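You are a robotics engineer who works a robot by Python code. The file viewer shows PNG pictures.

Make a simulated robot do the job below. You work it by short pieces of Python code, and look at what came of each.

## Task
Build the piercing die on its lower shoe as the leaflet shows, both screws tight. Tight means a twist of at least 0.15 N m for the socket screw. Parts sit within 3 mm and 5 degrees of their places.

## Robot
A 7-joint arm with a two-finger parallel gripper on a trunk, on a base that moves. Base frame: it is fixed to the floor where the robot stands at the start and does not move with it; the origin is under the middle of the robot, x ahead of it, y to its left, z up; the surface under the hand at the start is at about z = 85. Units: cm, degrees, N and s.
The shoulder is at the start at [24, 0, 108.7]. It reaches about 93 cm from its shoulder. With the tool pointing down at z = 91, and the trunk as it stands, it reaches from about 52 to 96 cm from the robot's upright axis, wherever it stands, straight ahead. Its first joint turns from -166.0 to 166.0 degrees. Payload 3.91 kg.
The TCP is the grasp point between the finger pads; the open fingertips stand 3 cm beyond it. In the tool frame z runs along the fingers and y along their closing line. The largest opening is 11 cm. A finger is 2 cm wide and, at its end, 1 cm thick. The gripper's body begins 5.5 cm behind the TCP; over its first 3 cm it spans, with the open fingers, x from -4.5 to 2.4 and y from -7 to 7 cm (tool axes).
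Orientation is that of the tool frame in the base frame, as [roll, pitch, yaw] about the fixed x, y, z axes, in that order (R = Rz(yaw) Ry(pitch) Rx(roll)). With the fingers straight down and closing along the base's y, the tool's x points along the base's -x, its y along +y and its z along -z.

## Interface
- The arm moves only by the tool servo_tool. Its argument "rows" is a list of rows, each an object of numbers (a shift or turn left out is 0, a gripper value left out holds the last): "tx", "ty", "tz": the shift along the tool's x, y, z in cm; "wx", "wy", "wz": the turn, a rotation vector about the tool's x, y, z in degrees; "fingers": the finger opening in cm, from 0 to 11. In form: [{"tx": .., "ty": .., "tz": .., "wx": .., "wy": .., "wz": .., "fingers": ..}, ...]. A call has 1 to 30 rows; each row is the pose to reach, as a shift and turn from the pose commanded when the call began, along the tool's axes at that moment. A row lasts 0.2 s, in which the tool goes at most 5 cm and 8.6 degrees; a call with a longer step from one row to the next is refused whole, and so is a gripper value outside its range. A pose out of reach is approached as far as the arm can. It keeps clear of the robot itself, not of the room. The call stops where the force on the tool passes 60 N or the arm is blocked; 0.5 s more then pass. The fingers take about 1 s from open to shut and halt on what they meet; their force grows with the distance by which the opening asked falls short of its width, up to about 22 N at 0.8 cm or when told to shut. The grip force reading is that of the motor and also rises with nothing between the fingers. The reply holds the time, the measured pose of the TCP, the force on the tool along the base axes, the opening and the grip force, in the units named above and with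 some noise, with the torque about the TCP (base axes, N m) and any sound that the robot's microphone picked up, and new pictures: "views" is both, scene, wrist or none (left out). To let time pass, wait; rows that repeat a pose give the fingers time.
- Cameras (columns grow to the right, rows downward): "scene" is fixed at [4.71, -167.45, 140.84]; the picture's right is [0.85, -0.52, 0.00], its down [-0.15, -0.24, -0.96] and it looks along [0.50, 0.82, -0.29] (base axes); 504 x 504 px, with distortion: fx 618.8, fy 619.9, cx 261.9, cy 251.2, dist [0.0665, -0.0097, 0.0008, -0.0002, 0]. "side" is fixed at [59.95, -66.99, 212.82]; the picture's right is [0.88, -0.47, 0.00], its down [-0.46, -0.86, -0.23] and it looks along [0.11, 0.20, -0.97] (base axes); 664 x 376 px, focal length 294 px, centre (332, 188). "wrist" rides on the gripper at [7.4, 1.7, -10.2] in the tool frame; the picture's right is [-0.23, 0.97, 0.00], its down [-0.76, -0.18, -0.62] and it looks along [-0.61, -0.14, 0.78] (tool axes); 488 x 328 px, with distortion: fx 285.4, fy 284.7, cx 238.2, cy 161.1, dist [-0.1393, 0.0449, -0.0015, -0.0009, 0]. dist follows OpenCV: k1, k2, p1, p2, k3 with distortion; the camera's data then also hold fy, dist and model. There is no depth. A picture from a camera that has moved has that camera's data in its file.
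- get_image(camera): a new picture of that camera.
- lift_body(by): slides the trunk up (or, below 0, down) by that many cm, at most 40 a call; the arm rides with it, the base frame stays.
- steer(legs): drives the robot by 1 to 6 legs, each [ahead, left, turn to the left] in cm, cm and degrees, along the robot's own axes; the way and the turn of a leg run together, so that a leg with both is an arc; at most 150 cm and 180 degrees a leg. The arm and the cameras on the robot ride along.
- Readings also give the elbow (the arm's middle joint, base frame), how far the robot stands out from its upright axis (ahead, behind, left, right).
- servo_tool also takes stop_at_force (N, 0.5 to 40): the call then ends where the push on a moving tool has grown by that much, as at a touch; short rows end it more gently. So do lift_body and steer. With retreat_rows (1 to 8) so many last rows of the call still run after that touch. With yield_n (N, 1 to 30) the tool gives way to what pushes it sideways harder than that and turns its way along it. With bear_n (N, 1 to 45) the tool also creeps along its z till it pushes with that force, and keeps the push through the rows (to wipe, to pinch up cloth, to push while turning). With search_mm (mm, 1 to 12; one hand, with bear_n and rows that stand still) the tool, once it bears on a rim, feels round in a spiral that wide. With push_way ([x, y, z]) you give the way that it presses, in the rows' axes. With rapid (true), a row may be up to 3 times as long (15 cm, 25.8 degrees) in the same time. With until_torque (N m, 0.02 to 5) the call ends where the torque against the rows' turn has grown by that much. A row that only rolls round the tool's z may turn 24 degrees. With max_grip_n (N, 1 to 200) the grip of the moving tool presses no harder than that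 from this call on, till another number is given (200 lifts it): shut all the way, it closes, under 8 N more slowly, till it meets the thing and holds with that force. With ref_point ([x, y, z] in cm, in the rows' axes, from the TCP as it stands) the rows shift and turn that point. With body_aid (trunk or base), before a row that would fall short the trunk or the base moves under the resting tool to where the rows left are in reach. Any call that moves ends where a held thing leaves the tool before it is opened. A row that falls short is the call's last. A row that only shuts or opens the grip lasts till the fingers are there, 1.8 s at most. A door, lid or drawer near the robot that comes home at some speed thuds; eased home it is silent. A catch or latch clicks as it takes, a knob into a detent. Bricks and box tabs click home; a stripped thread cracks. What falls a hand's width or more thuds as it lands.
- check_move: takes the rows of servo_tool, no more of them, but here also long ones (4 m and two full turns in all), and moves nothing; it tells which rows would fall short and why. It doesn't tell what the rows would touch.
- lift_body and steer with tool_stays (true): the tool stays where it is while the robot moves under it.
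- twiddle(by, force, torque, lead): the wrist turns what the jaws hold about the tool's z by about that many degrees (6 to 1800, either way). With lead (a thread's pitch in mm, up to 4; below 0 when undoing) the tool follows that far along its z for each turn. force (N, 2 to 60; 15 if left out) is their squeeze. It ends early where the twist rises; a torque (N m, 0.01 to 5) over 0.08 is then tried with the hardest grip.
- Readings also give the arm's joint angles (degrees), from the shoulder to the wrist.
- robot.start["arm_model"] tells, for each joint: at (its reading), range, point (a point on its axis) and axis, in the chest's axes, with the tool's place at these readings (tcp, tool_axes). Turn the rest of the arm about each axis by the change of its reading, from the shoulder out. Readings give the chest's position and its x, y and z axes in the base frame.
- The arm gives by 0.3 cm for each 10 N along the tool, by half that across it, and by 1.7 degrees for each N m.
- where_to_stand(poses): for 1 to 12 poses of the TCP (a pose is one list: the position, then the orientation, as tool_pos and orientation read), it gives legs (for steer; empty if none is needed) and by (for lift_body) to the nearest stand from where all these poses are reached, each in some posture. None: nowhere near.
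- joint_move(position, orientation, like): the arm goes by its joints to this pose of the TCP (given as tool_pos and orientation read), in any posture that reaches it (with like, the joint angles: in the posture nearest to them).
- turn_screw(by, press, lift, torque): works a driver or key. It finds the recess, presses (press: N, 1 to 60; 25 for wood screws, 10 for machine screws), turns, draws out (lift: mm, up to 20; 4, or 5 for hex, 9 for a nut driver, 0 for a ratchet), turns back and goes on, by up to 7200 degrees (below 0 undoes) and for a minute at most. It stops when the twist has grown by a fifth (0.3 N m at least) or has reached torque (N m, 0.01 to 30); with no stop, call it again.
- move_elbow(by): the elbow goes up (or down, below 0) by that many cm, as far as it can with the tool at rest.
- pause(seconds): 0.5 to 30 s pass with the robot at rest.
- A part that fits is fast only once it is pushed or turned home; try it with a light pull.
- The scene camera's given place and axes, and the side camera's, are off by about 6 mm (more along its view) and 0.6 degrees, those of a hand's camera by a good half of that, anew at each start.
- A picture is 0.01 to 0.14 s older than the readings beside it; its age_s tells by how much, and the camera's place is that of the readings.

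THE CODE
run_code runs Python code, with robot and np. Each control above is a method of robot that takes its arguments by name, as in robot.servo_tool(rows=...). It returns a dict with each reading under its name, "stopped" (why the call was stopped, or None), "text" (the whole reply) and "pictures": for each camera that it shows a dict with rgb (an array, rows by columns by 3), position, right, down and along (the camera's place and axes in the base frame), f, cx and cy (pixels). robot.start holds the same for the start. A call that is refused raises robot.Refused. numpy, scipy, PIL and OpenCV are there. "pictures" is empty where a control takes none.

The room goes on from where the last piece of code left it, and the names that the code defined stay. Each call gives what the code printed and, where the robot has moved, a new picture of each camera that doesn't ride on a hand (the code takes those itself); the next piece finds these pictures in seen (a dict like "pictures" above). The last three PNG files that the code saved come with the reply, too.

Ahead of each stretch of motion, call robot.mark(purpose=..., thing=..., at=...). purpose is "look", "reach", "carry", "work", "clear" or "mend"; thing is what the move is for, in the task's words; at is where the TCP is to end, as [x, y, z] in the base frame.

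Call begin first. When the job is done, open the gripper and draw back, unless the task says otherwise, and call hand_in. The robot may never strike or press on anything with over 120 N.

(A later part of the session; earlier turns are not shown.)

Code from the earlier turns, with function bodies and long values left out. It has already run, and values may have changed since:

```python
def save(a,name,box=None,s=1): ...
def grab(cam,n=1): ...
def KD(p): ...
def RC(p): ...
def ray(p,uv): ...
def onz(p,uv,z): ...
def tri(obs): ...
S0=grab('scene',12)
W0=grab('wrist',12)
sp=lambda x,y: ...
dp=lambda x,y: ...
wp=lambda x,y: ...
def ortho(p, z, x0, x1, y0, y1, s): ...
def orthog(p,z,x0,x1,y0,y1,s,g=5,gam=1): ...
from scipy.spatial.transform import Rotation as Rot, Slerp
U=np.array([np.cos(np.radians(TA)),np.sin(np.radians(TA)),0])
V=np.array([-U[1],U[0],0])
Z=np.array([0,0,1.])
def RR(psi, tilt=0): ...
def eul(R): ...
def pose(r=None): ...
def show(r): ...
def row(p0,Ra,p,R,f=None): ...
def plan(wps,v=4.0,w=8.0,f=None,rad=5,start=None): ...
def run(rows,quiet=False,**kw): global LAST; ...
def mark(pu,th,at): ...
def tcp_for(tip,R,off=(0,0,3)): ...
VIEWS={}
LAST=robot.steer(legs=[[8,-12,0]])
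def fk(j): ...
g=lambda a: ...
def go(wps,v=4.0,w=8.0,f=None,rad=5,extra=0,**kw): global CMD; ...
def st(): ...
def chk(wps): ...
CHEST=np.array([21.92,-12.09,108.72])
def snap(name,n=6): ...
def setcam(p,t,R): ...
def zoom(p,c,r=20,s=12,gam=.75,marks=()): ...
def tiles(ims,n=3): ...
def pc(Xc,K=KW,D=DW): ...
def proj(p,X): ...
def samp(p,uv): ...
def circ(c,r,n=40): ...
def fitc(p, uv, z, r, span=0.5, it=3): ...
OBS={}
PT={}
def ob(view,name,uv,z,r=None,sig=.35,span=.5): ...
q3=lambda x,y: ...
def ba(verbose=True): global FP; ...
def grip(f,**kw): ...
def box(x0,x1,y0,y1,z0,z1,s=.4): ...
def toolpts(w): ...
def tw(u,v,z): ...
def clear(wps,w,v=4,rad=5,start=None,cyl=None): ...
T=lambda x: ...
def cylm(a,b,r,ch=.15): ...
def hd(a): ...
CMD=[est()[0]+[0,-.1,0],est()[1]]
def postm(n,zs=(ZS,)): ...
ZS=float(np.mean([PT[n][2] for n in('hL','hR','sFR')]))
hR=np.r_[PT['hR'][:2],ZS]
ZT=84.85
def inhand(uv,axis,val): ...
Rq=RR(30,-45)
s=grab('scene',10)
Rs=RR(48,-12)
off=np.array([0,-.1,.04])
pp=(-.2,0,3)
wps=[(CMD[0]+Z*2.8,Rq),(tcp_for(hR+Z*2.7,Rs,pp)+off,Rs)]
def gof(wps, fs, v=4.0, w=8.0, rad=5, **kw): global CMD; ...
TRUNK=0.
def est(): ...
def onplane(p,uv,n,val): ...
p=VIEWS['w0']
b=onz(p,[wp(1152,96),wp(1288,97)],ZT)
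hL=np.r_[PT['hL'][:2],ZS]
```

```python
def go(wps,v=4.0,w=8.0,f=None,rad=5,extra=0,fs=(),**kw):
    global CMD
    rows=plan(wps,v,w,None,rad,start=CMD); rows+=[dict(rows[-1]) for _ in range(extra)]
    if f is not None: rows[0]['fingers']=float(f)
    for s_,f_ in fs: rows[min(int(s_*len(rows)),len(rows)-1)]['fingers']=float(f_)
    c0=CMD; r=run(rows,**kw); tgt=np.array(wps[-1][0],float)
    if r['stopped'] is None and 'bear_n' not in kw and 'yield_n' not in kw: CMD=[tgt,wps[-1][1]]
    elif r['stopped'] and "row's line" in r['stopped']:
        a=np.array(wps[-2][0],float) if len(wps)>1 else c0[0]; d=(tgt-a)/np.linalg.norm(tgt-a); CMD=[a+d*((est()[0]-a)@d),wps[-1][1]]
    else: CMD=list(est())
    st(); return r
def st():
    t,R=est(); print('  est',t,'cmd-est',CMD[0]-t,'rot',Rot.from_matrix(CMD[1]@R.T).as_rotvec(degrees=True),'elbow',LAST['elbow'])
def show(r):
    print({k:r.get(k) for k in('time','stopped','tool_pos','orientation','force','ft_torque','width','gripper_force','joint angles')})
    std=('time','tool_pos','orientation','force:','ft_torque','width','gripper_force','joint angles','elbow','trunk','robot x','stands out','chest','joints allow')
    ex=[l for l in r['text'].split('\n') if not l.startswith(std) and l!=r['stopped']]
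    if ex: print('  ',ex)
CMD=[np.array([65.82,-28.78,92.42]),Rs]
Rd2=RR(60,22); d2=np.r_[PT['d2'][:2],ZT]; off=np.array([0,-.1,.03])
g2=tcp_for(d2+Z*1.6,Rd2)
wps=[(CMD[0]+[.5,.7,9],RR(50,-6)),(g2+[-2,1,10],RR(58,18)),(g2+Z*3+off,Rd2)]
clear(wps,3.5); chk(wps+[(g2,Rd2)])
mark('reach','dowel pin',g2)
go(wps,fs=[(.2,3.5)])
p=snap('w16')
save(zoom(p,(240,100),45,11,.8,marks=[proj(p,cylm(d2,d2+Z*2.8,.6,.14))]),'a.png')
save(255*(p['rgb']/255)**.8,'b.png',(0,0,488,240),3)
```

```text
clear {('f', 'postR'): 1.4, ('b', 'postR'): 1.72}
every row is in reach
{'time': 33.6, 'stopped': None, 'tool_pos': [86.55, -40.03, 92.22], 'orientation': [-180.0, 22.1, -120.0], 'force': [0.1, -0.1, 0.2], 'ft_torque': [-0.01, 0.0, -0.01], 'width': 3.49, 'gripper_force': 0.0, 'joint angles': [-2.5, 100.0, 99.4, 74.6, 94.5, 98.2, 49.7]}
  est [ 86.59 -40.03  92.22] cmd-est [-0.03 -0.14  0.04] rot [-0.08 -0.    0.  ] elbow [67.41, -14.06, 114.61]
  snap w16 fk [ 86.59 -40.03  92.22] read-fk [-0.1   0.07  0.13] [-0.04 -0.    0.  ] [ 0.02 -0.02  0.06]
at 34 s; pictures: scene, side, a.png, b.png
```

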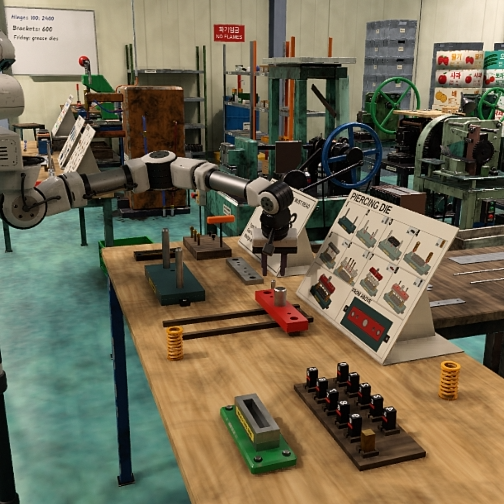

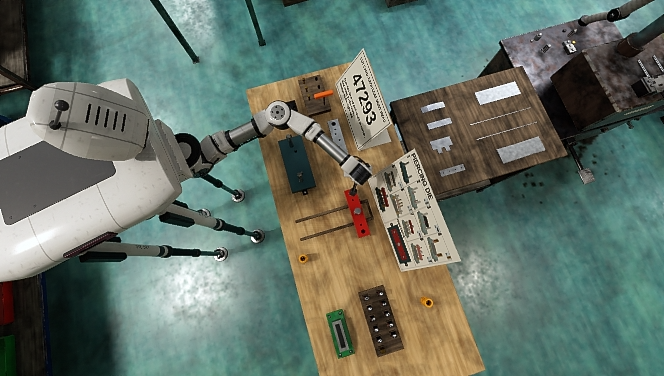

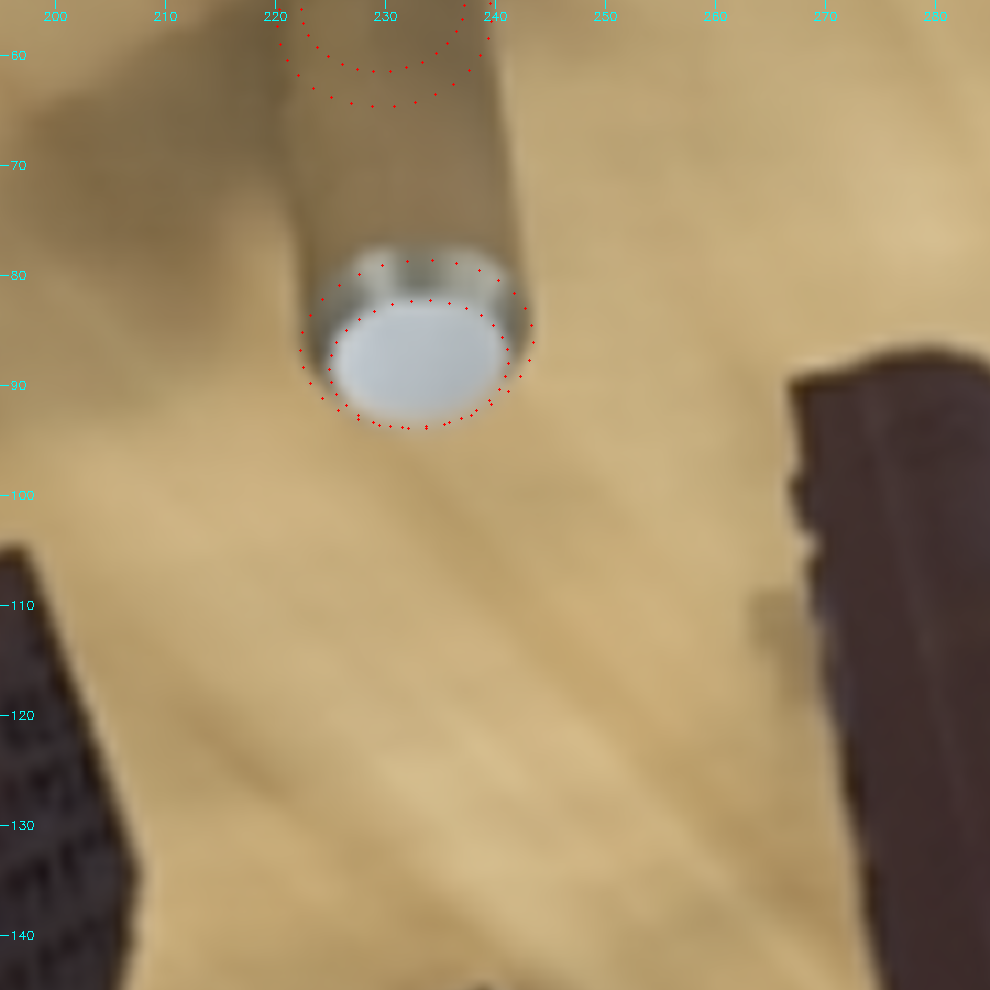

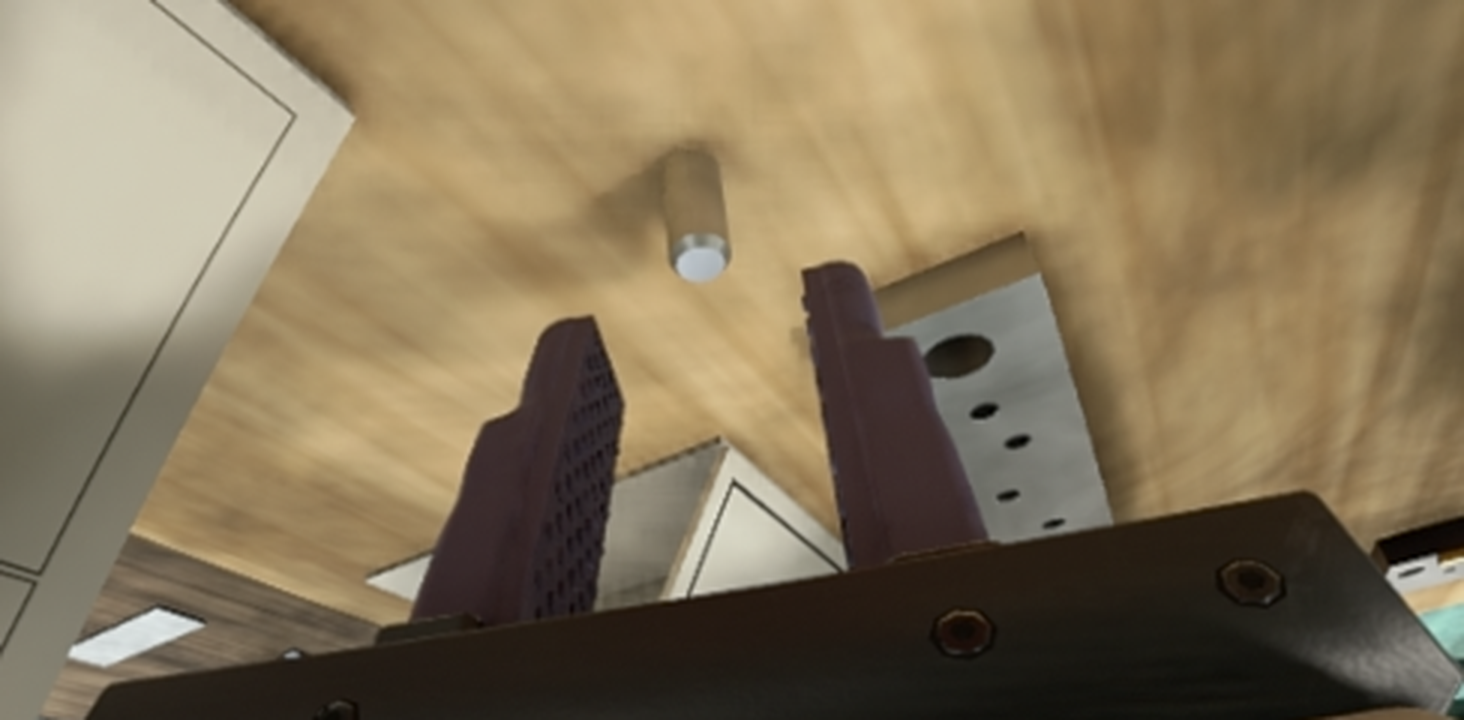

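```python
ob('w16','d2',(233,87.5),87.65,.46,span=.2)
for n,uv,r_ in(('plR',q3(957,356),.88),('plsR',q3(984,411),.35),('pl3',q3(1017,442),.35),('pl2',q3(1008,496),.35),('pl1',q3(1054,523),.35)): ob('w16',n,uv,86.2,r_,span=.35)
OBS['w5','d2']=(np.array([10,232.6]),.7)
ba(['d2','plR','plL','plsR','plsL','pl1','pl2','pl3','hL','hR'])
p=VIEWS['w16']; off=CMD[0]-p['t']; d2=PT['d2']-Z*2.8
g2=tcp_for(d2+Z*1.45,Rd2)
go([(g2+off,Rd2)],v=1.2,f=2.5)
grip(0)
p=snap('w17')
da=-p['R'].T@Z; top=p['R'].T@(PT['d2']-p['t']); print(top); top[1]=0; tip=top+2.8*np.array([da[0],0,da[2]])
hL=np.r_[PT['hL'][:2],ZS]; hR=np.r_[PT['hR'][:2],ZS]
Ri=RR(112,22); off=np.array([0,-.12,.03]); T=lambda x,R:(tcp_for(x,R,tip)+off,R)
wps=[(CMD[0]+Z*7,RR(64,22)),T(hL+Z*9+U*1.5-V*1,Ri),T(hL+Z*3,Ri),T(hL+Z*1.2,Ri)]
clear([T(hL-Z*1.05,Ri)],2.2,start=wps[-1]); chk(wps+[T(hL-Z*1.05,Ri)])
if clear(wps,1.2,2.5,4)>.8 and LAST['width']>.9:
    mark('carry','dowel pin',T(hL-Z*1.0,Ri)[0])
    go(wps,v=2.5,rad=4)
    p=snap('w18'); tp=p['t']+p['R']@tip; print(tp,tp-hL)
    save(tiles([zoom(v,(240,100),40,9,.6,marks=[proj(v,circ(hL,.6)),proj(v,cylm(v['t']+v['R']@tip,v['t']+v['R']@top,.6,.14))]) for v in(VIEWS['w17'],p)],2),'a.png')
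    save(255*(p['rgb']/255)**.7,'b.png',(0,0,488,240),3)
```

```text
w16 d2 [233.06  87.87] d [0.06 0.37] [ 87.1  -39.12  87.65] r 0.45 e 0.009
w16 plR [319.06 118.55] d [0.56 0.39] [ 85.73 -30.85  86.2 ] r 0.90 e 0.017
w16 plsR [327.53 136.69] d [0.03 0.19] [ 86.43 -28.02  86.2 ] r 0.40 e 0.007
w16 pl3 [338.72 146.84] d [0.22 0.  ] [ 86.47 -25.67  86.2 ] r 0.39 e 0.010
w16 pl2 [335.6  164.79] d [ 0.1  -0.05] [ 88.22 -22.63  86.2 ] r 0.38 e 0.019
w16 pl1 [350.84 174.13] d [0.  0.3] [ 88.02 -19.1   86.2 ] r 0.39 e 0.024
he [-0.23  0.19 -0.22  0.01  0.11  0.22] sd [0.04 0.03 0.06 0.09 0.09 0.07] fing [-0.04  0.06 -0.    0.02] stands [ 0.02 -0.02  0.   -0.02  0.02 -0.  ]
rms 0.1568802411043979 fing res [-0.01 -0.01 -0.   -0.19 -0.04  0.13  0.03 -0.58  0.   -0.17  0.12  0.47 -0.24  0.13  0.14 -0.2  -0.13  0.39  0.26  0.05]
w5 [-0.02 -0.02  0.   -0.    0.   -0.01]
w7 [ 0.01  0.02  0.01  0.   -0.   -0.01]
w16 [-0.01 -0.   -0.01 -0.01  0.    0.01]
hL [ 67.74 -18.45  87.7 ] uv 70.10 -3.96 sd [0.08 0.08 0.07]
hR [ 65.55 -29.    87.69] uv 70.15 -14.74 sd [0.08 0.08 0.07]
plL [ 89.69 -14.3   86.11] uv 90.70 4.66 sd [0.34 0.11 0.42]
plR [ 85.68 -30.89  86.24] uv 90.23 -12.40 sd [0.08 0.1  0.09]
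plsR [ 86.38 -28.05  86.23] uv 90.32 -9.48 sd [0.09 0.1  0.1 ]
pl3 [ 86.41 -25.72  86.24] uv 89.87 -7.19 sd [0.09 0.1  0.1 ]
pl2 [ 88.15 -22.7   86.24] uv 90.94 -3.87 sd [0.09 0.1  0.1 ]
pl1 [ 87.92 -19.24  86.27] uv 90.00 -0.54 sd [0.09 0.1  0.1 ]
plsL [ 88.84 -17.14  86.34] uv 90.46 1.71 sd [0.33 0.1  0.42]
d2 [ 87.11 -39.04  87.56] uv 93.33 -20.08 sd [0.09 0.09 0.09]
{'time': 34.6, 'stopped': None, 'tool_pos': [86.55, -40.1, 89.1], 'orientation': [179.9, 22.1, -120.0], 'force': [-0.3, 0.1, 0.2], 'ft_torque': [0.01, -0.01, 0.02], 'width': 2.47, 'gripper_force': 0.0, 'joint angles': [-2.2, 97.7, 101.3, 74.6, 96.1, 96.0, 48.8]}
  est [ 86.62 -40.05  89.07] cmd-est [-0.07 -0.12 -0.02] rot [-0.17 -0.01 -0.01] elbow [67.6, -14.08, 112.7]
{'time': 36.1, 'stopped': None, 'tool_pos': [86.56, -40.09, 89.1], 'orientation': [-180.0, 22.1, -120.0], 'force': [0.2, 0.4, -0.3], 'ft_torque': [0.02, -0.01, -0.03], 'width': 1.08, 'gripper_force': 10.6, 'joint angles': [-2.2, 97.7, 101.3, 74.6, 96.1, 96.0, 48.8]}
   ['mean force: [0.04, 0.13, 0.13]']
  est [ 86.63 -40.05  89.07] cmd-est [-0.07 -0.13 -0.02] rot [-0.16  0.02  0.01] elbow [67.79, -13.96, 112.76]
  snap w17 fk [ 86.63 -40.05  89.07] read-fk [-0.01  0.03 -0.01] [-0.07 -0.04  0.03] [ 0.1  -0.   -0.05]
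[-0.46  0.08  1.82]
clear {('f', 'postL'): 1.33, ('b', 'postL'): 1.32, ('b', 'postR'): 3.58, ('c', 'postR'): 3.89}
every row is in reach
clear {('f', 'postL'): 1.33, ('b', 'postL'): 2.06, ('c', 'postR'): 3.89}
{'time': 40.1, 'stopped': None, 'tool_pos': [68.16, -19.55, 93.1], 'orientation': [-180.0, 22.3, -68.2], 'force': [0.2, 0.0, -0.2], 'ft_torque': [0.02, 0.01, 0.01], 'width': 1.08, 'gripper_force': 10.9, 'joint angles': [-39.7, 108.1, 95.2, 120.3, 72.9, 98.5, -9.8]}
  est [ 68.25 -19.49  93.09] cmd-est [-0.09 -0.1   0.11] rot [-0.21 -0.06  0.23] elbow [60.49, 7.21, 119.58]
  snap w18 fk [ 68.25 -19.49  93.09] read-fk [-0.04  0.01  0.07] [-0.09 -0.06  0.01] [ 0.05 -0.   -0.07]
[ 67.84 -18.45  88.78] [0.09 0.   1.13]
at 40 s; pictures: scene, side, a.png, b.png
```

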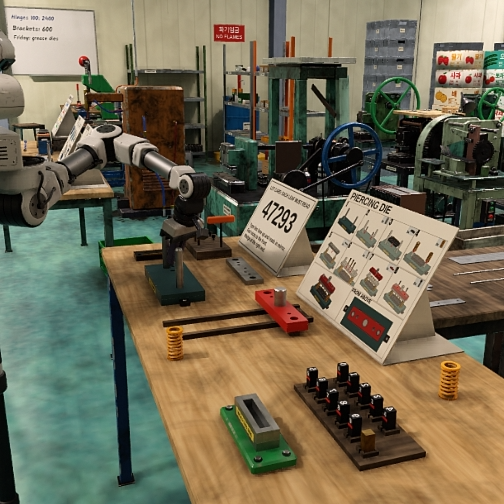

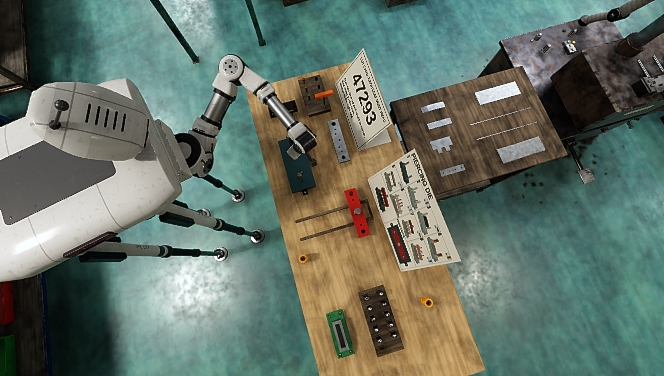

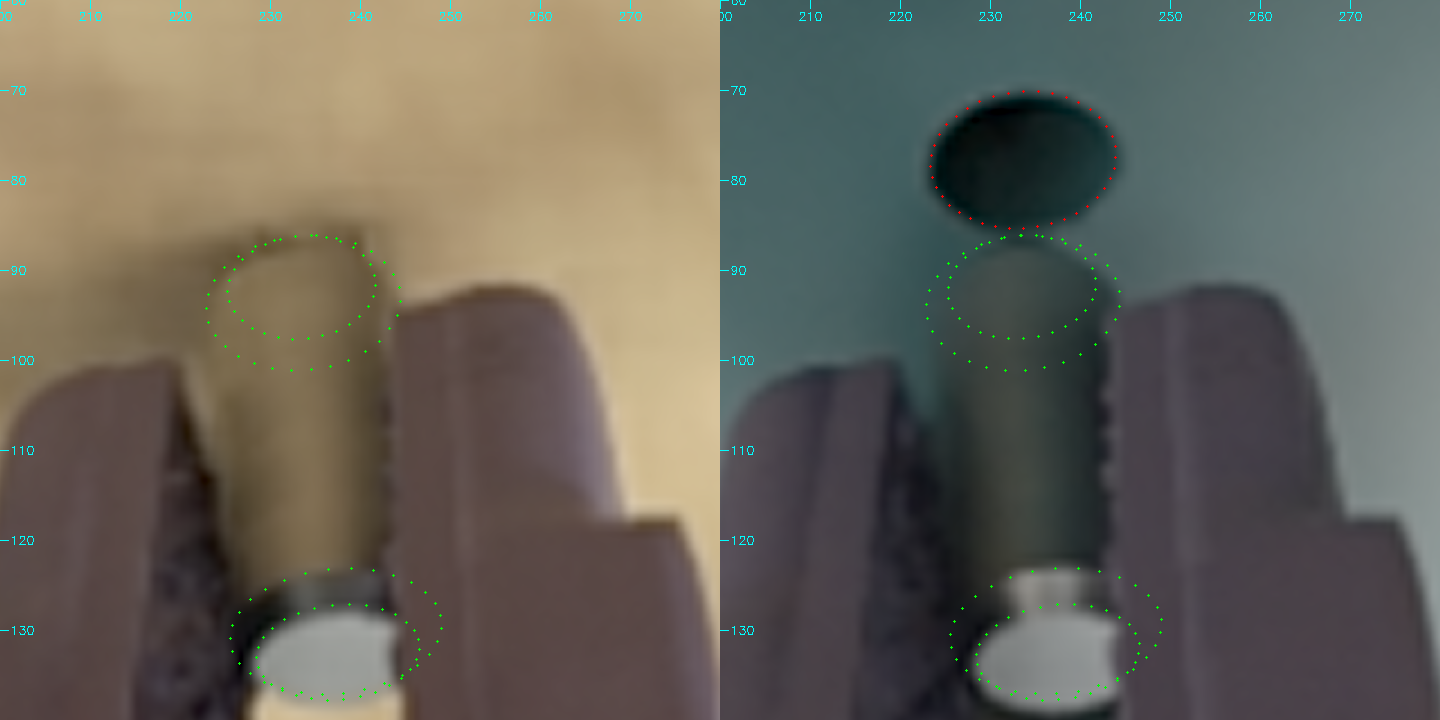

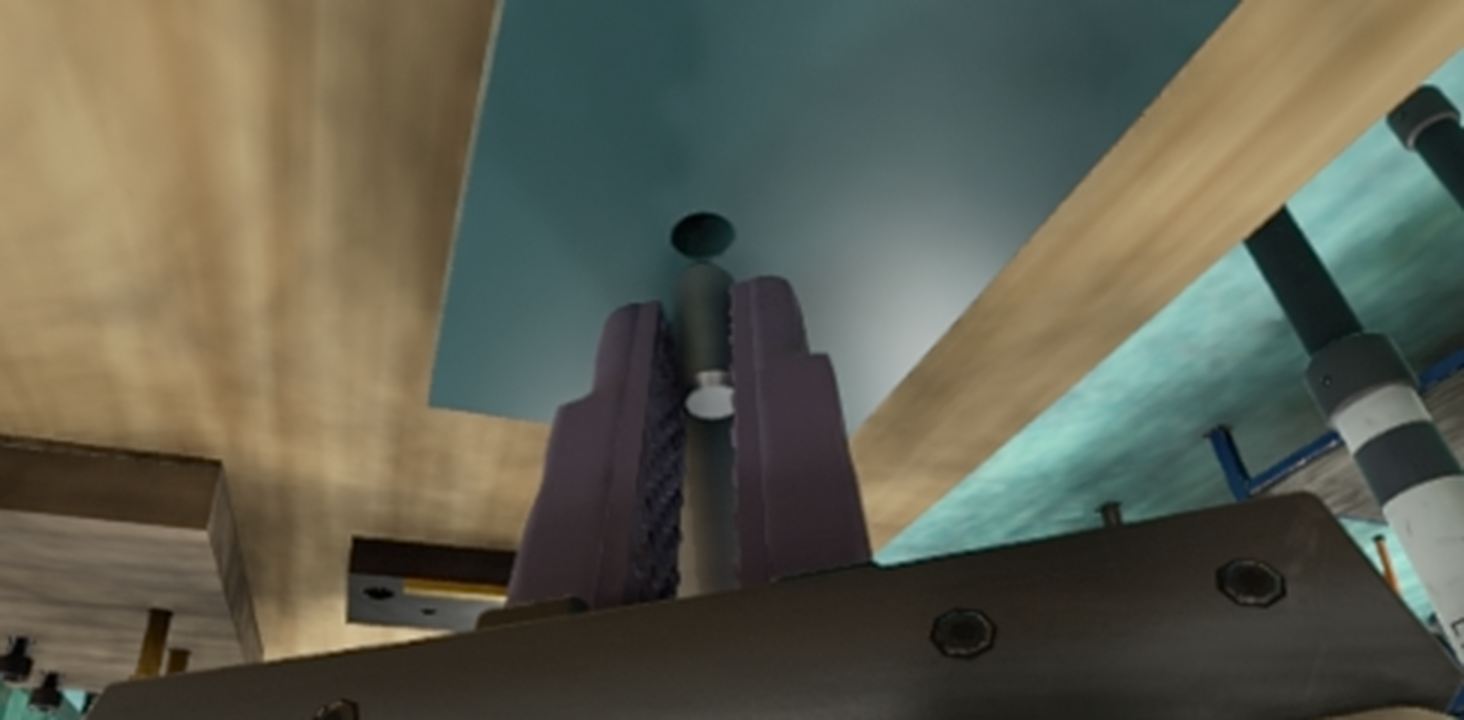

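```python
c=np.array([-.08,-.03,0])
go([(CMD[0]+c-Z*.7,Ri),(CMD[0]+c-Z*2.12,Ri)],v=.3,rad=.2,stop_at_force=4)
p=snap('w19'); tp=p['t']+p['R']@tip; print(tp,tp-hL)
save(zoom(p,(240,110),40,12,.6,marks=[proj(p,circ(hL,.6)),proj(p,cylm(tp,p['t']+p['R']@top,.6,.14))]),'a.png')
```

```text
{'time': 42.0, 'stopped': "stopped in row 7: the force on the tool changed by as much as was asked; the commanded pose now lies on the row's line, as far along as the tool got", 'tool_pos': [68.13, -19.41, 91.94], 'orientation': [179.9, 22.2, -68.2], 'force': [0.2, 0.1, 0.4], 'ft_torque': [-0.01, -0.01, 0.05], 'width': 1.08, 'gripper_force': 10.8, 'joint angles': [-39.2, 107.2, 96.6, 120.6, 74.2, 97.6, -10.5]}
  est [ 68.17 -19.51  91.89] cmd-est [-0.09 -0.11  0.  ] rot [-0.16 -0.04  0.19] elbow [60.55, 7.13, 119.11]
  snap w19 fk [ 68.17 -19.51  91.89] read-fk [-0.04 -0.06  0.05] [-0.04  0.1   0.05] [ 0.02 -0.05 -0.01]
[ 67.76 -18.47  87.58] [ 0.01 -0.02 -0.07]
at 42 s; pictures: scene, side, a.png
```

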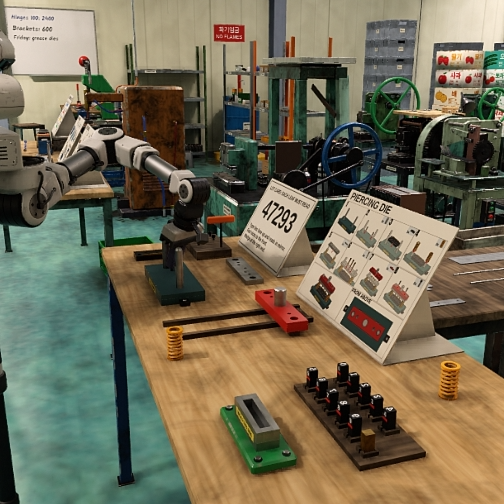

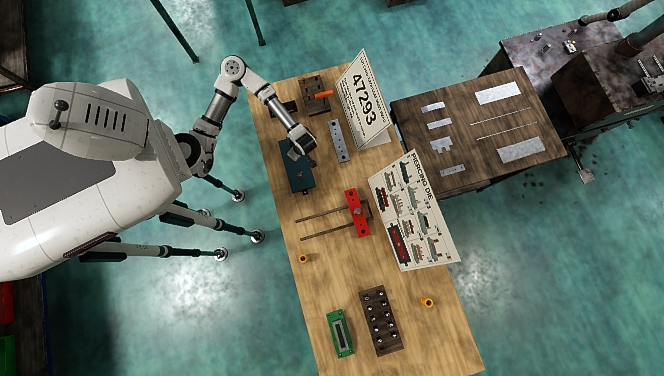

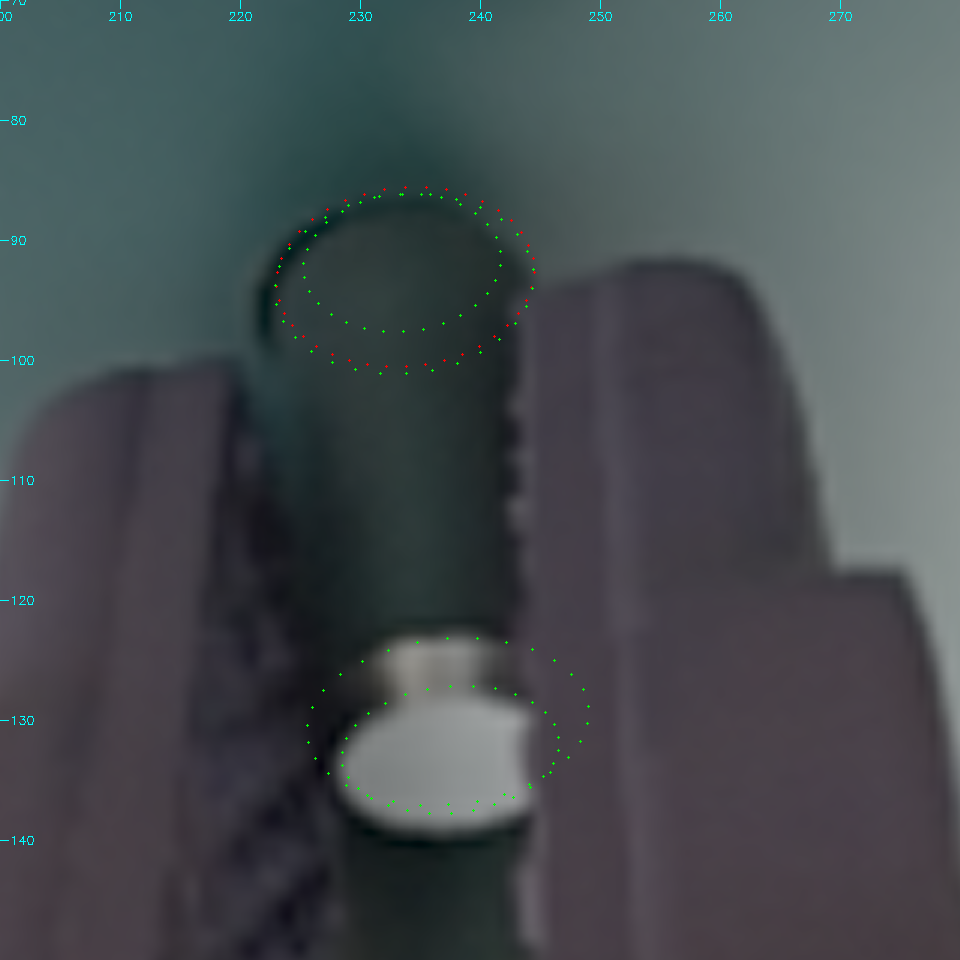

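```python
c=-.08*Ri[:,1]
go([(CMD[0]+c-Z*.03,Ri),(CMD[0]+c-Z*.97,Ri)],v=.16,rad=.02,stop_at_force=4)
p=snap('w20'); tp=p['t']+p['R']@tip; print(tp,tp-hL)
save(zoom(p,(240,110),40,12,.6,marks=[proj(p,circ(hL,.6)),proj(p,cylm(tp,p['t']+p['R']@top,.6,.14))]),'a.png')
```

```text
{'time': 43.4, 'stopped': "stopped in row 5: the force on the tool changed by as much as was asked; the commanded pose now lies on the row's line, as far along as the tool got", 'tool_pos': [68.17, -19.43, 91.83], 'orientation': [179.9, 22.3, -68.2], 'force': [-2.6, 1.6, 0.8], 'ft_torque': [0.04, 0.09, 0.01], 'width': 1.08, 'gripper_force': 11.0, 'joint angles': [-39.2, 107.1, 96.9, 120.4, 74.3, 97.6, -10.2]}
  est [ 68.24 -19.45  91.75] cmd-est [-0.09 -0.15  0.  ] rot [-0.26 -0.19  0.21] elbow [60.78, 7.06, 119.08]
  snap w20 fk [ 68.24 -19.45  91.75] read-fk [-0.13 -0.15  0.06] [-0.07  0.02  0.08] [ 0.01 -0.05  0.08]
[ 67.81 -18.4   87.44] [ 0.07  0.05 -0.21]
at 43 s; pictures: scene, side, a.png
```

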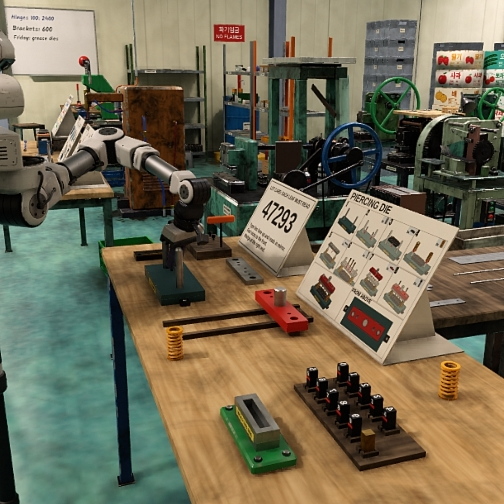

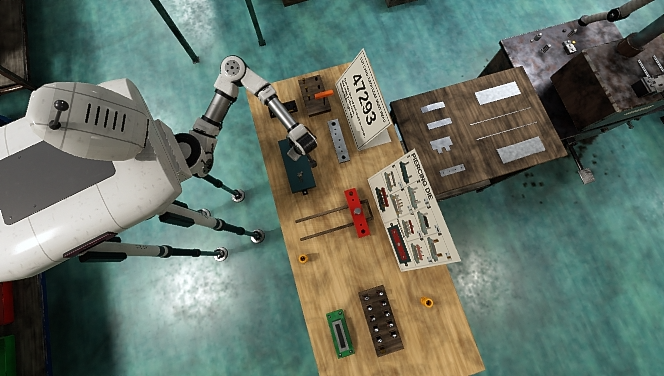

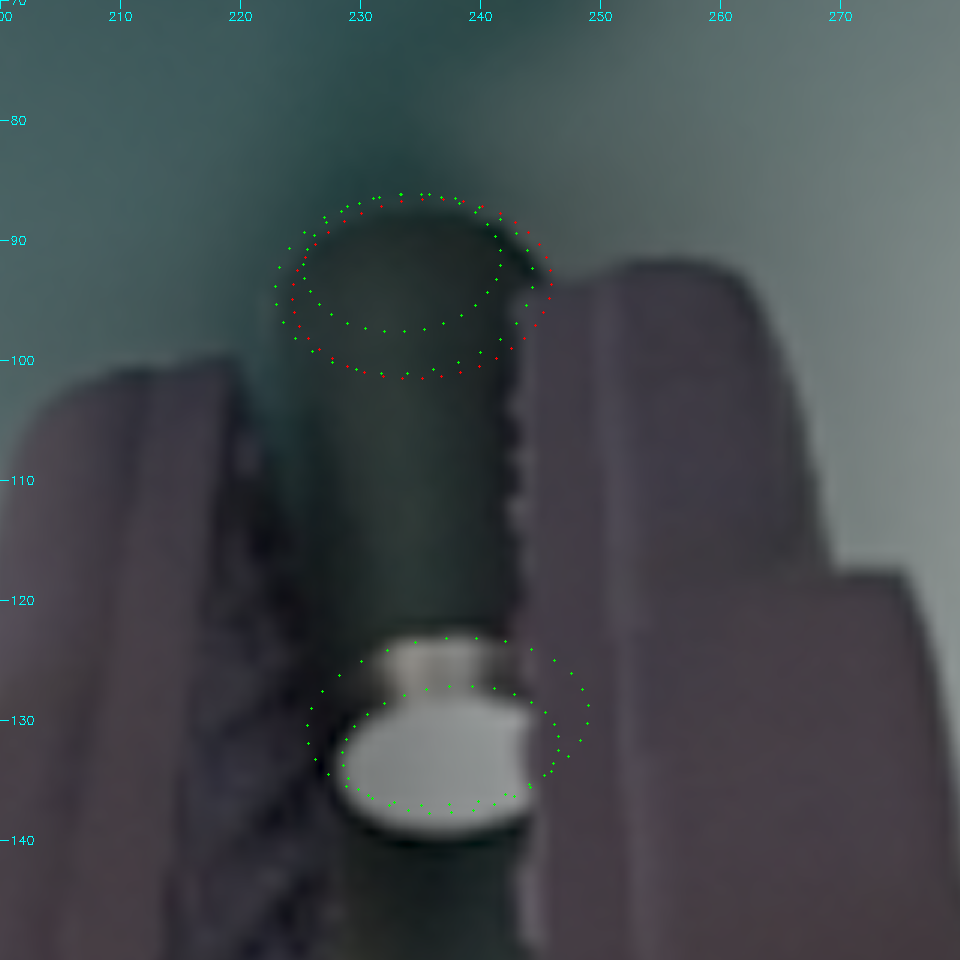

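```python
c=np.array([-.035,.035,0])
go([(CMD[0]+c-Z*.08,Ri),(CMD[0]+c-Z*.82,Ri)],v=.2,rad=.02,stop_at_force=8)
p=snap('w21'); tp=p['t']+p['R']@tip; print(tp,tp-hL)
save(zoom(p,(240,110),40,12,.6,marks=[proj(p,circ(hL,.6)),proj(p,cylm(tp,p['t']+p['R']@top,.6,.14))]),'a.png')
ob('w18','hL',(233.6,78),ZS,.6,span=.3); ob('w18','dbF',q3(378,593),86.45,.6,span=.3)
ob('w18','db2',q3(429,611),86.45); ob('w1','db2',q3(1237,102),86.45); ob('w1','db1',q3(1235,160),86.45);ob('w1','db3',q3(1273,40),86.45)
ob('w18','dbc',q3(349,571),86.45); ob('w1','dbc',q3(1170,211),86.45); ob('w0','dbc',wp(1113,402),86.45)
ob('w18','dbd',q3(347,622),86.45); ob('w1','dbd',q3(1252,213),86.45)
ba(['dbF','db2','dbc','dbd','hL','hR'])
for n,v in(('dbN','w0'),('dbF','w0'),('db1','w1'),('db3','w1')):
    X=onz(VIEWS[v],OBS[v,n][0],PT['dbF'][2])[0]; print(n,X,X@U,X@V)
```

```text
{'time': 45.1, 'stopped': None, 'tool_pos': [68.15, -19.45, 90.97], 'orientation': [-179.9, 22.2, -68.1], 'force': [-0.2, 1.6, 1.3], 'ft_torque': [0.1, 0.03, -0.02], 'width': 1.08, 'gripper_force': 10.6, 'joint angles': [-39.0, 106.6, 97.9, 120.7, 75.4, 96.9, -10.7]}
  est [ 68.21 -19.44  90.91] cmd-est [-0.09 -0.12  0.02] rot [-0.29  0.07  0.17] elbow [61.04, 7.2, 118.7]
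  snap w21 fk [ 68.21 -19.44  90.91] read-fk [-0.03 -0.1   0.01] [-0.06 -0.01  0.06] [ 0.01  0.05 -0.02]
[ 67.8  -18.39  86.6 ] [ 0.06  0.06 -1.06]
w18 hL [233.7   78.27] d [0.1  0.27] [ 67.74 -18.42  87.66] r 0.61 e 0.006
w18 dbF [125.74 197.35] d [0.24 0.19] [77.32  2.07 86.45] r 0.59 e 0.028
he [-0.24  0.18 -0.22  0.    0.09  0.21] sd [0.04 0.02 0.06 0.09 0.08 0.06] fing [-0.04  0.06  0.    0.01] stands [ 0.02 -0.02  0.   -0.02  0.02 -0.  ]
rms 1.4553627331741479 fing res [-0.02 -0.   -0.02 -0.17 -0.04  0.12  0.03 -0.6   0.01 -0.17  0.13  0.47 -0.24  0.13  0.16 -0.2  -0.12  0.38  0.26  0.05]
  big w1 db2 [ 0.21 18.5 ]
w7 [ 0.01  0.02  0.01  0.   -0.   -0.01]
w16 [-0.02 -0.   -0.01 -0.    0.    0.01]
w18 [ 0.    0.   -0.   -0.01  0.    0.01]
hL [ 67.73 -18.44  87.7 ] uv 70.09 -3.96 sd [0.07 0.08 0.07]
hR [ 65.55 -28.99  87.69] uv 70.14 -14.73 sd [0.08 0.08 0.07]
dbF [77.27  1.93 86.51] uv 75.18 17.95 sd [0.09 0.11 0.1 ]
db2 [75.49  4.03 86.35] uv 73.00 19.63 sd [0.13 0.16 0.14]
dbc [78.08  0.2  86.33] uv 76.33 16.42 sd [0.1  0.12 0.11]
dbd [79.18  5.34 86.37] uv 76.34 21.68 sd [0.11 0.17 0.13]
dbN [66.74  4.23 86.51] 64.4025703375173 18.011491260463735
dbF [77.28  1.94 86.51] 75.18556923091462 17.96400282711105
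db1 [75.54  3.8  86.51] 73.10214384168454 19.420924065605377
db3 [69.1   5.23 86.51] 66.50029670528228 19.48543773614476
at 45 s; pictures: scene, side, a.png
```

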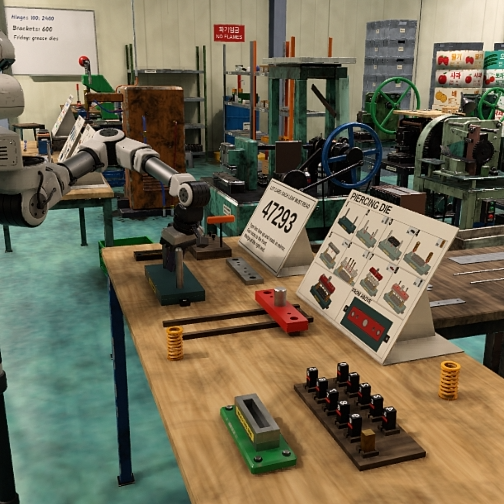

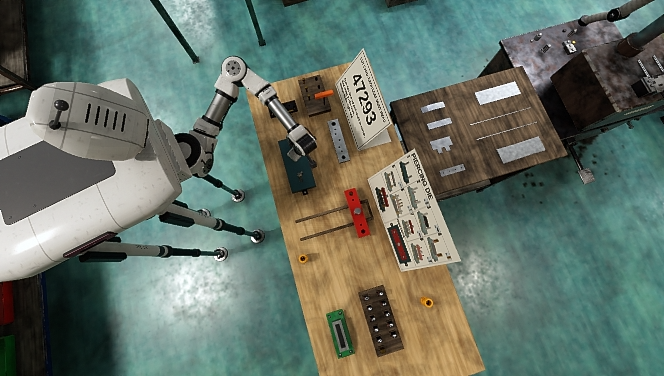

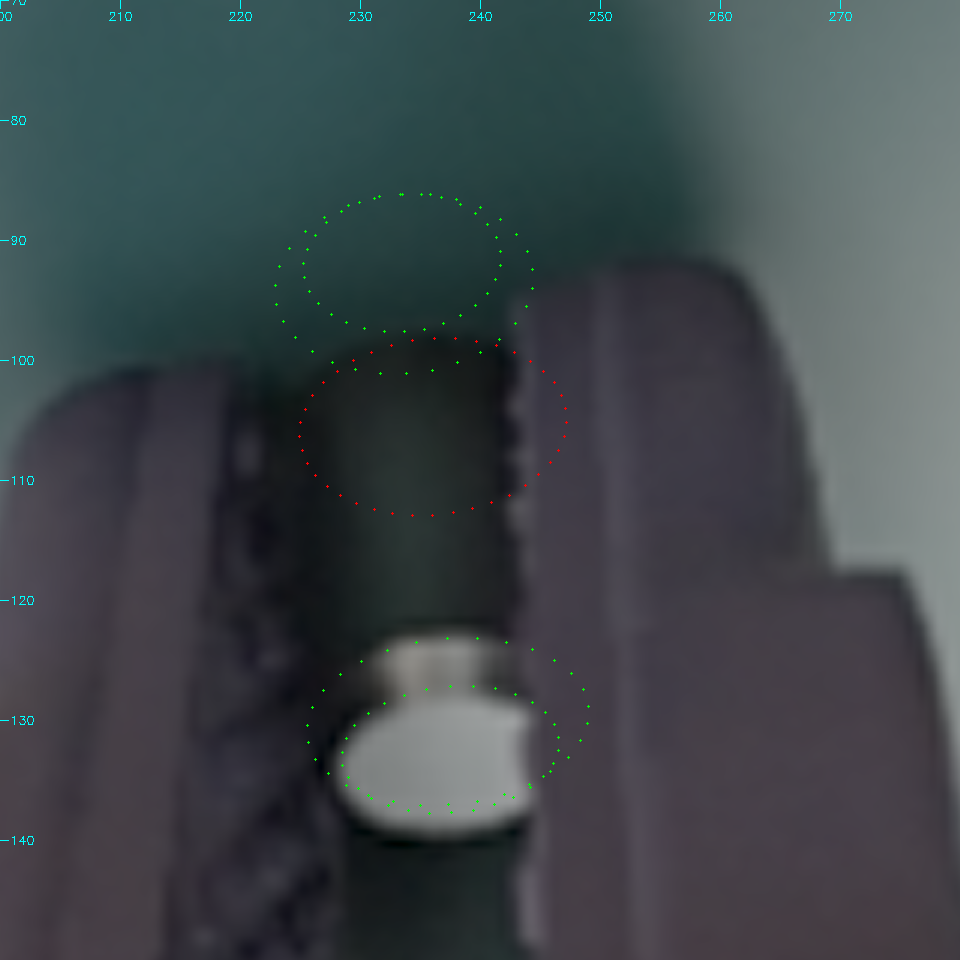

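```python
OBS['w18','db1']=OBS.pop(('w18','db2'))
mark('clear','dowel pin',CMD[0])
grip(2.4,max_grip_n=200)
p=snap('w22')
A=zoom(p,(240,115),30,12,.6,marks=[proj(p,circ(hL,.6)),proj(p,circ(hL+Z*1.6,.45))])
Rb=RR(-12.2); db=tw(69.8,19.0,ZT); off=np.array([0,-.1,.03])
wps=[(CMD[0]+Z*12-V*.5,RR(100,16)),(db+Z*19-V*6,RR(15,3)),(db+Z*8+off,Rb)]
chk(wps+[(db+Z*3.2,Rb)]); print(clear(wps,8,3))
save(A,'a.png')
```

```text
{'time': 45.8, 'stopped': None, 'tool_pos': [68.12, -19.58, 90.92], 'orientation': [179.8, 22.1, -68.3], 'force': [-0.9, 0.6, 2.3], 'ft_torque': [-0.01, 0.01, -0.02], 'width': 2.38, 'gripper_force': 0.1, 'joint angles': [-39.1, 106.4, 97.7, 120.7, 75.1, 96.8, -10.5]}
   ['mean force: [-0.3, 1.79, 2.16]']
  est [ 68.13 -19.56  90.89] cmd-est [-0.02  0.    0.04] rot [ 0.08 -0.25  0.24] elbow [61.19, 7.15, 118.51]
  snap w22 fk [ 68.13 -19.56  90.89] read-fk [-0.15 -0.05 -0.04] [-0.01 -0.02  0.03] [-0.04 -0.04  0.06]
every row is in reach
clear {('f', 'postL'): 2.58, ('b', 'postL'): 1.27, ('b', 'postR'): 3.73, ('c', 'postR'): 3.39}
1.2677456612965434
at 46 s; pictures: scene, side, a.png
```

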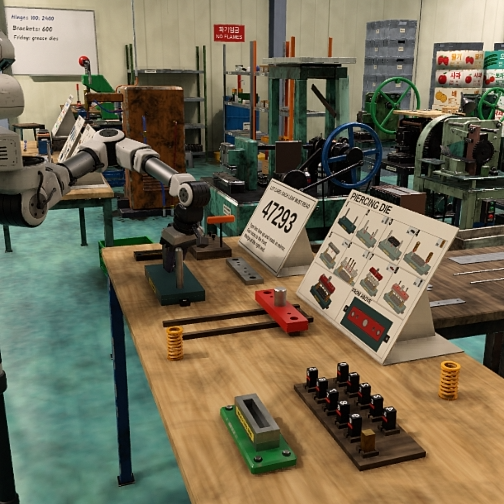

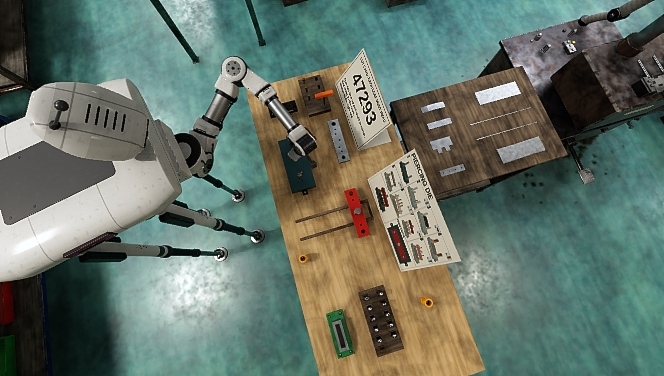

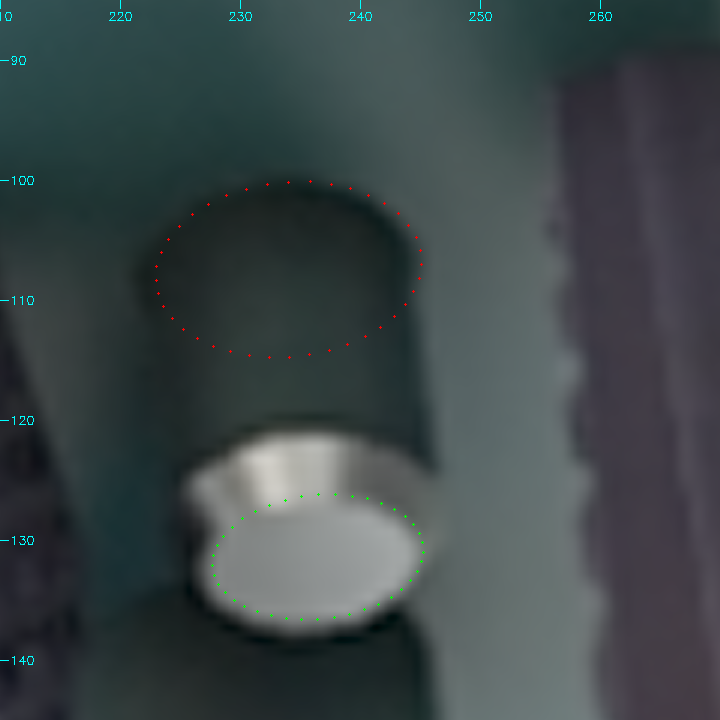

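```python
wps[-1]=(db+Z*9.5-U*2.5+off,Rb)
mark('reach','die block',db+Z*3.25)
go(wps,v=3,fs=[(.3,8)])
p=snap('w23')
save(255*(p['rgb']/255)**.6,'b.png',(0,0,488,240),3)
ZB=86.45
for n,X,r_ in(('dbN',tw(64.4,18,ZB),.62),('dbF',tw(75.2,17.95,ZB),.62),('db1',tw(73.1,19.42,ZB),.33),('db3',tw(66.5,19.48,ZB),.33),('db2',tw(69.8,18.45,ZB),.33)):
    ob('w23',n,proj(p,X)[0],ZB,r_,span=.45)
ba(['dbN','dbF','db1','db2','db3','hL','hR'])
```

```text
{'time': 50.3, 'stopped': None, 'tool_pos': [69.81, 4.62, 94.21], 'orientation': [179.8, 0.1, 167.9], 'force': [-0.8, 0.2, -0.6], 'ft_torque': [-0.01, 0.01, -0.01], 'width': 7.94, 'gripper_force': 0.0, 'joint angles': [-84.1, 93.7, 82.7, 120.4, 83.1, 94.4, 155.4]}
  est [69.89  4.6  94.19] cmd-est [-0.11 -0.11  0.19] rot [-0.06  0.05 -0.04] elbow [39.06, 23.11, 111.45]
  snap w23 fk [69.89  4.6  94.19] read-fk [-0.14 -0.15  0.12] [-0.08  0.02  0.02] [-0.03 -0.02 -0.04]
w23 dbN [209.85  39.66] d [1.27 1.8 ] [66.87  4.24 86.45] r 0.63 e 0.008
w23 dbF [246.63 169.47] d [1.2 0.7] [77.4   1.98 86.45] r 0.63 e 0.009
w23 db1 [259.79 146.43] d [1.66 1.  ] [75.68  3.88 86.45] r 0.28 e 0.005
w23 db3 [240.82  65.5 ] d [1.08 1.06] [69.19  5.26 86.45] r 0.29 e 0.011
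w23 db2 [237.55 112.23] d [1.42 0.87] [72.22  3.6  86.45] r 0.29 e 0.011
he [-0.22  0.19 -0.23  0.01  0.12  0.18] sd [0.04 0.02 0.06 0.08 0.07 0.06] fing [-0.04  0.06 -0.    0.03] stands [ 0.03 -0.01  0.   -0.03  0.01 -0.  ]
rms 0.1486267946595255 fing res [ 0.02  0.05  0.04 -0.15 -0.05  0.08  0.03 -0.66  0.01 -0.13  0.14  0.48 -0.23  0.1   0.14 -0.17 -0.12  0.39  0.28  0.04]
w16 [-0.01  0.   -0.01 -0.    0.    0.  ]
w18 [ 0.02  0.   -0.   -0.01 -0.   -0.01]
w23 [-0.02 -0.01 -0.01 -0.    0.01 -0.01]
hL [ 67.74 -18.45  87.68] uv 70.10 -3.96 sd [0.07 0.08 0.07]
hR [ 65.55 -29.    87.68] uv 70.14 -14.73 sd [0.08 0.08 0.07]
dbF [77.32  1.97 86.47] uv 75.22 18.01 sd [0.08 0.08 0.08]
dbN [66.8   4.24 86.47] uv 64.45 18.04 sd [0.08 0.08 0.17]
db2 [72.16  3.59 86.44] uv 69.84 18.52 sd [0.1  0.08 0.14]
db1 [75.62  3.87 86.45] uv 73.16 19.51 sd [0.09 0.08 0.09]
db3 [69.12  5.27 86.47] uv 66.52 19.52 sd [0.09 0.08 0.15]
at 50 s; pictures: scene, side, b.png
```

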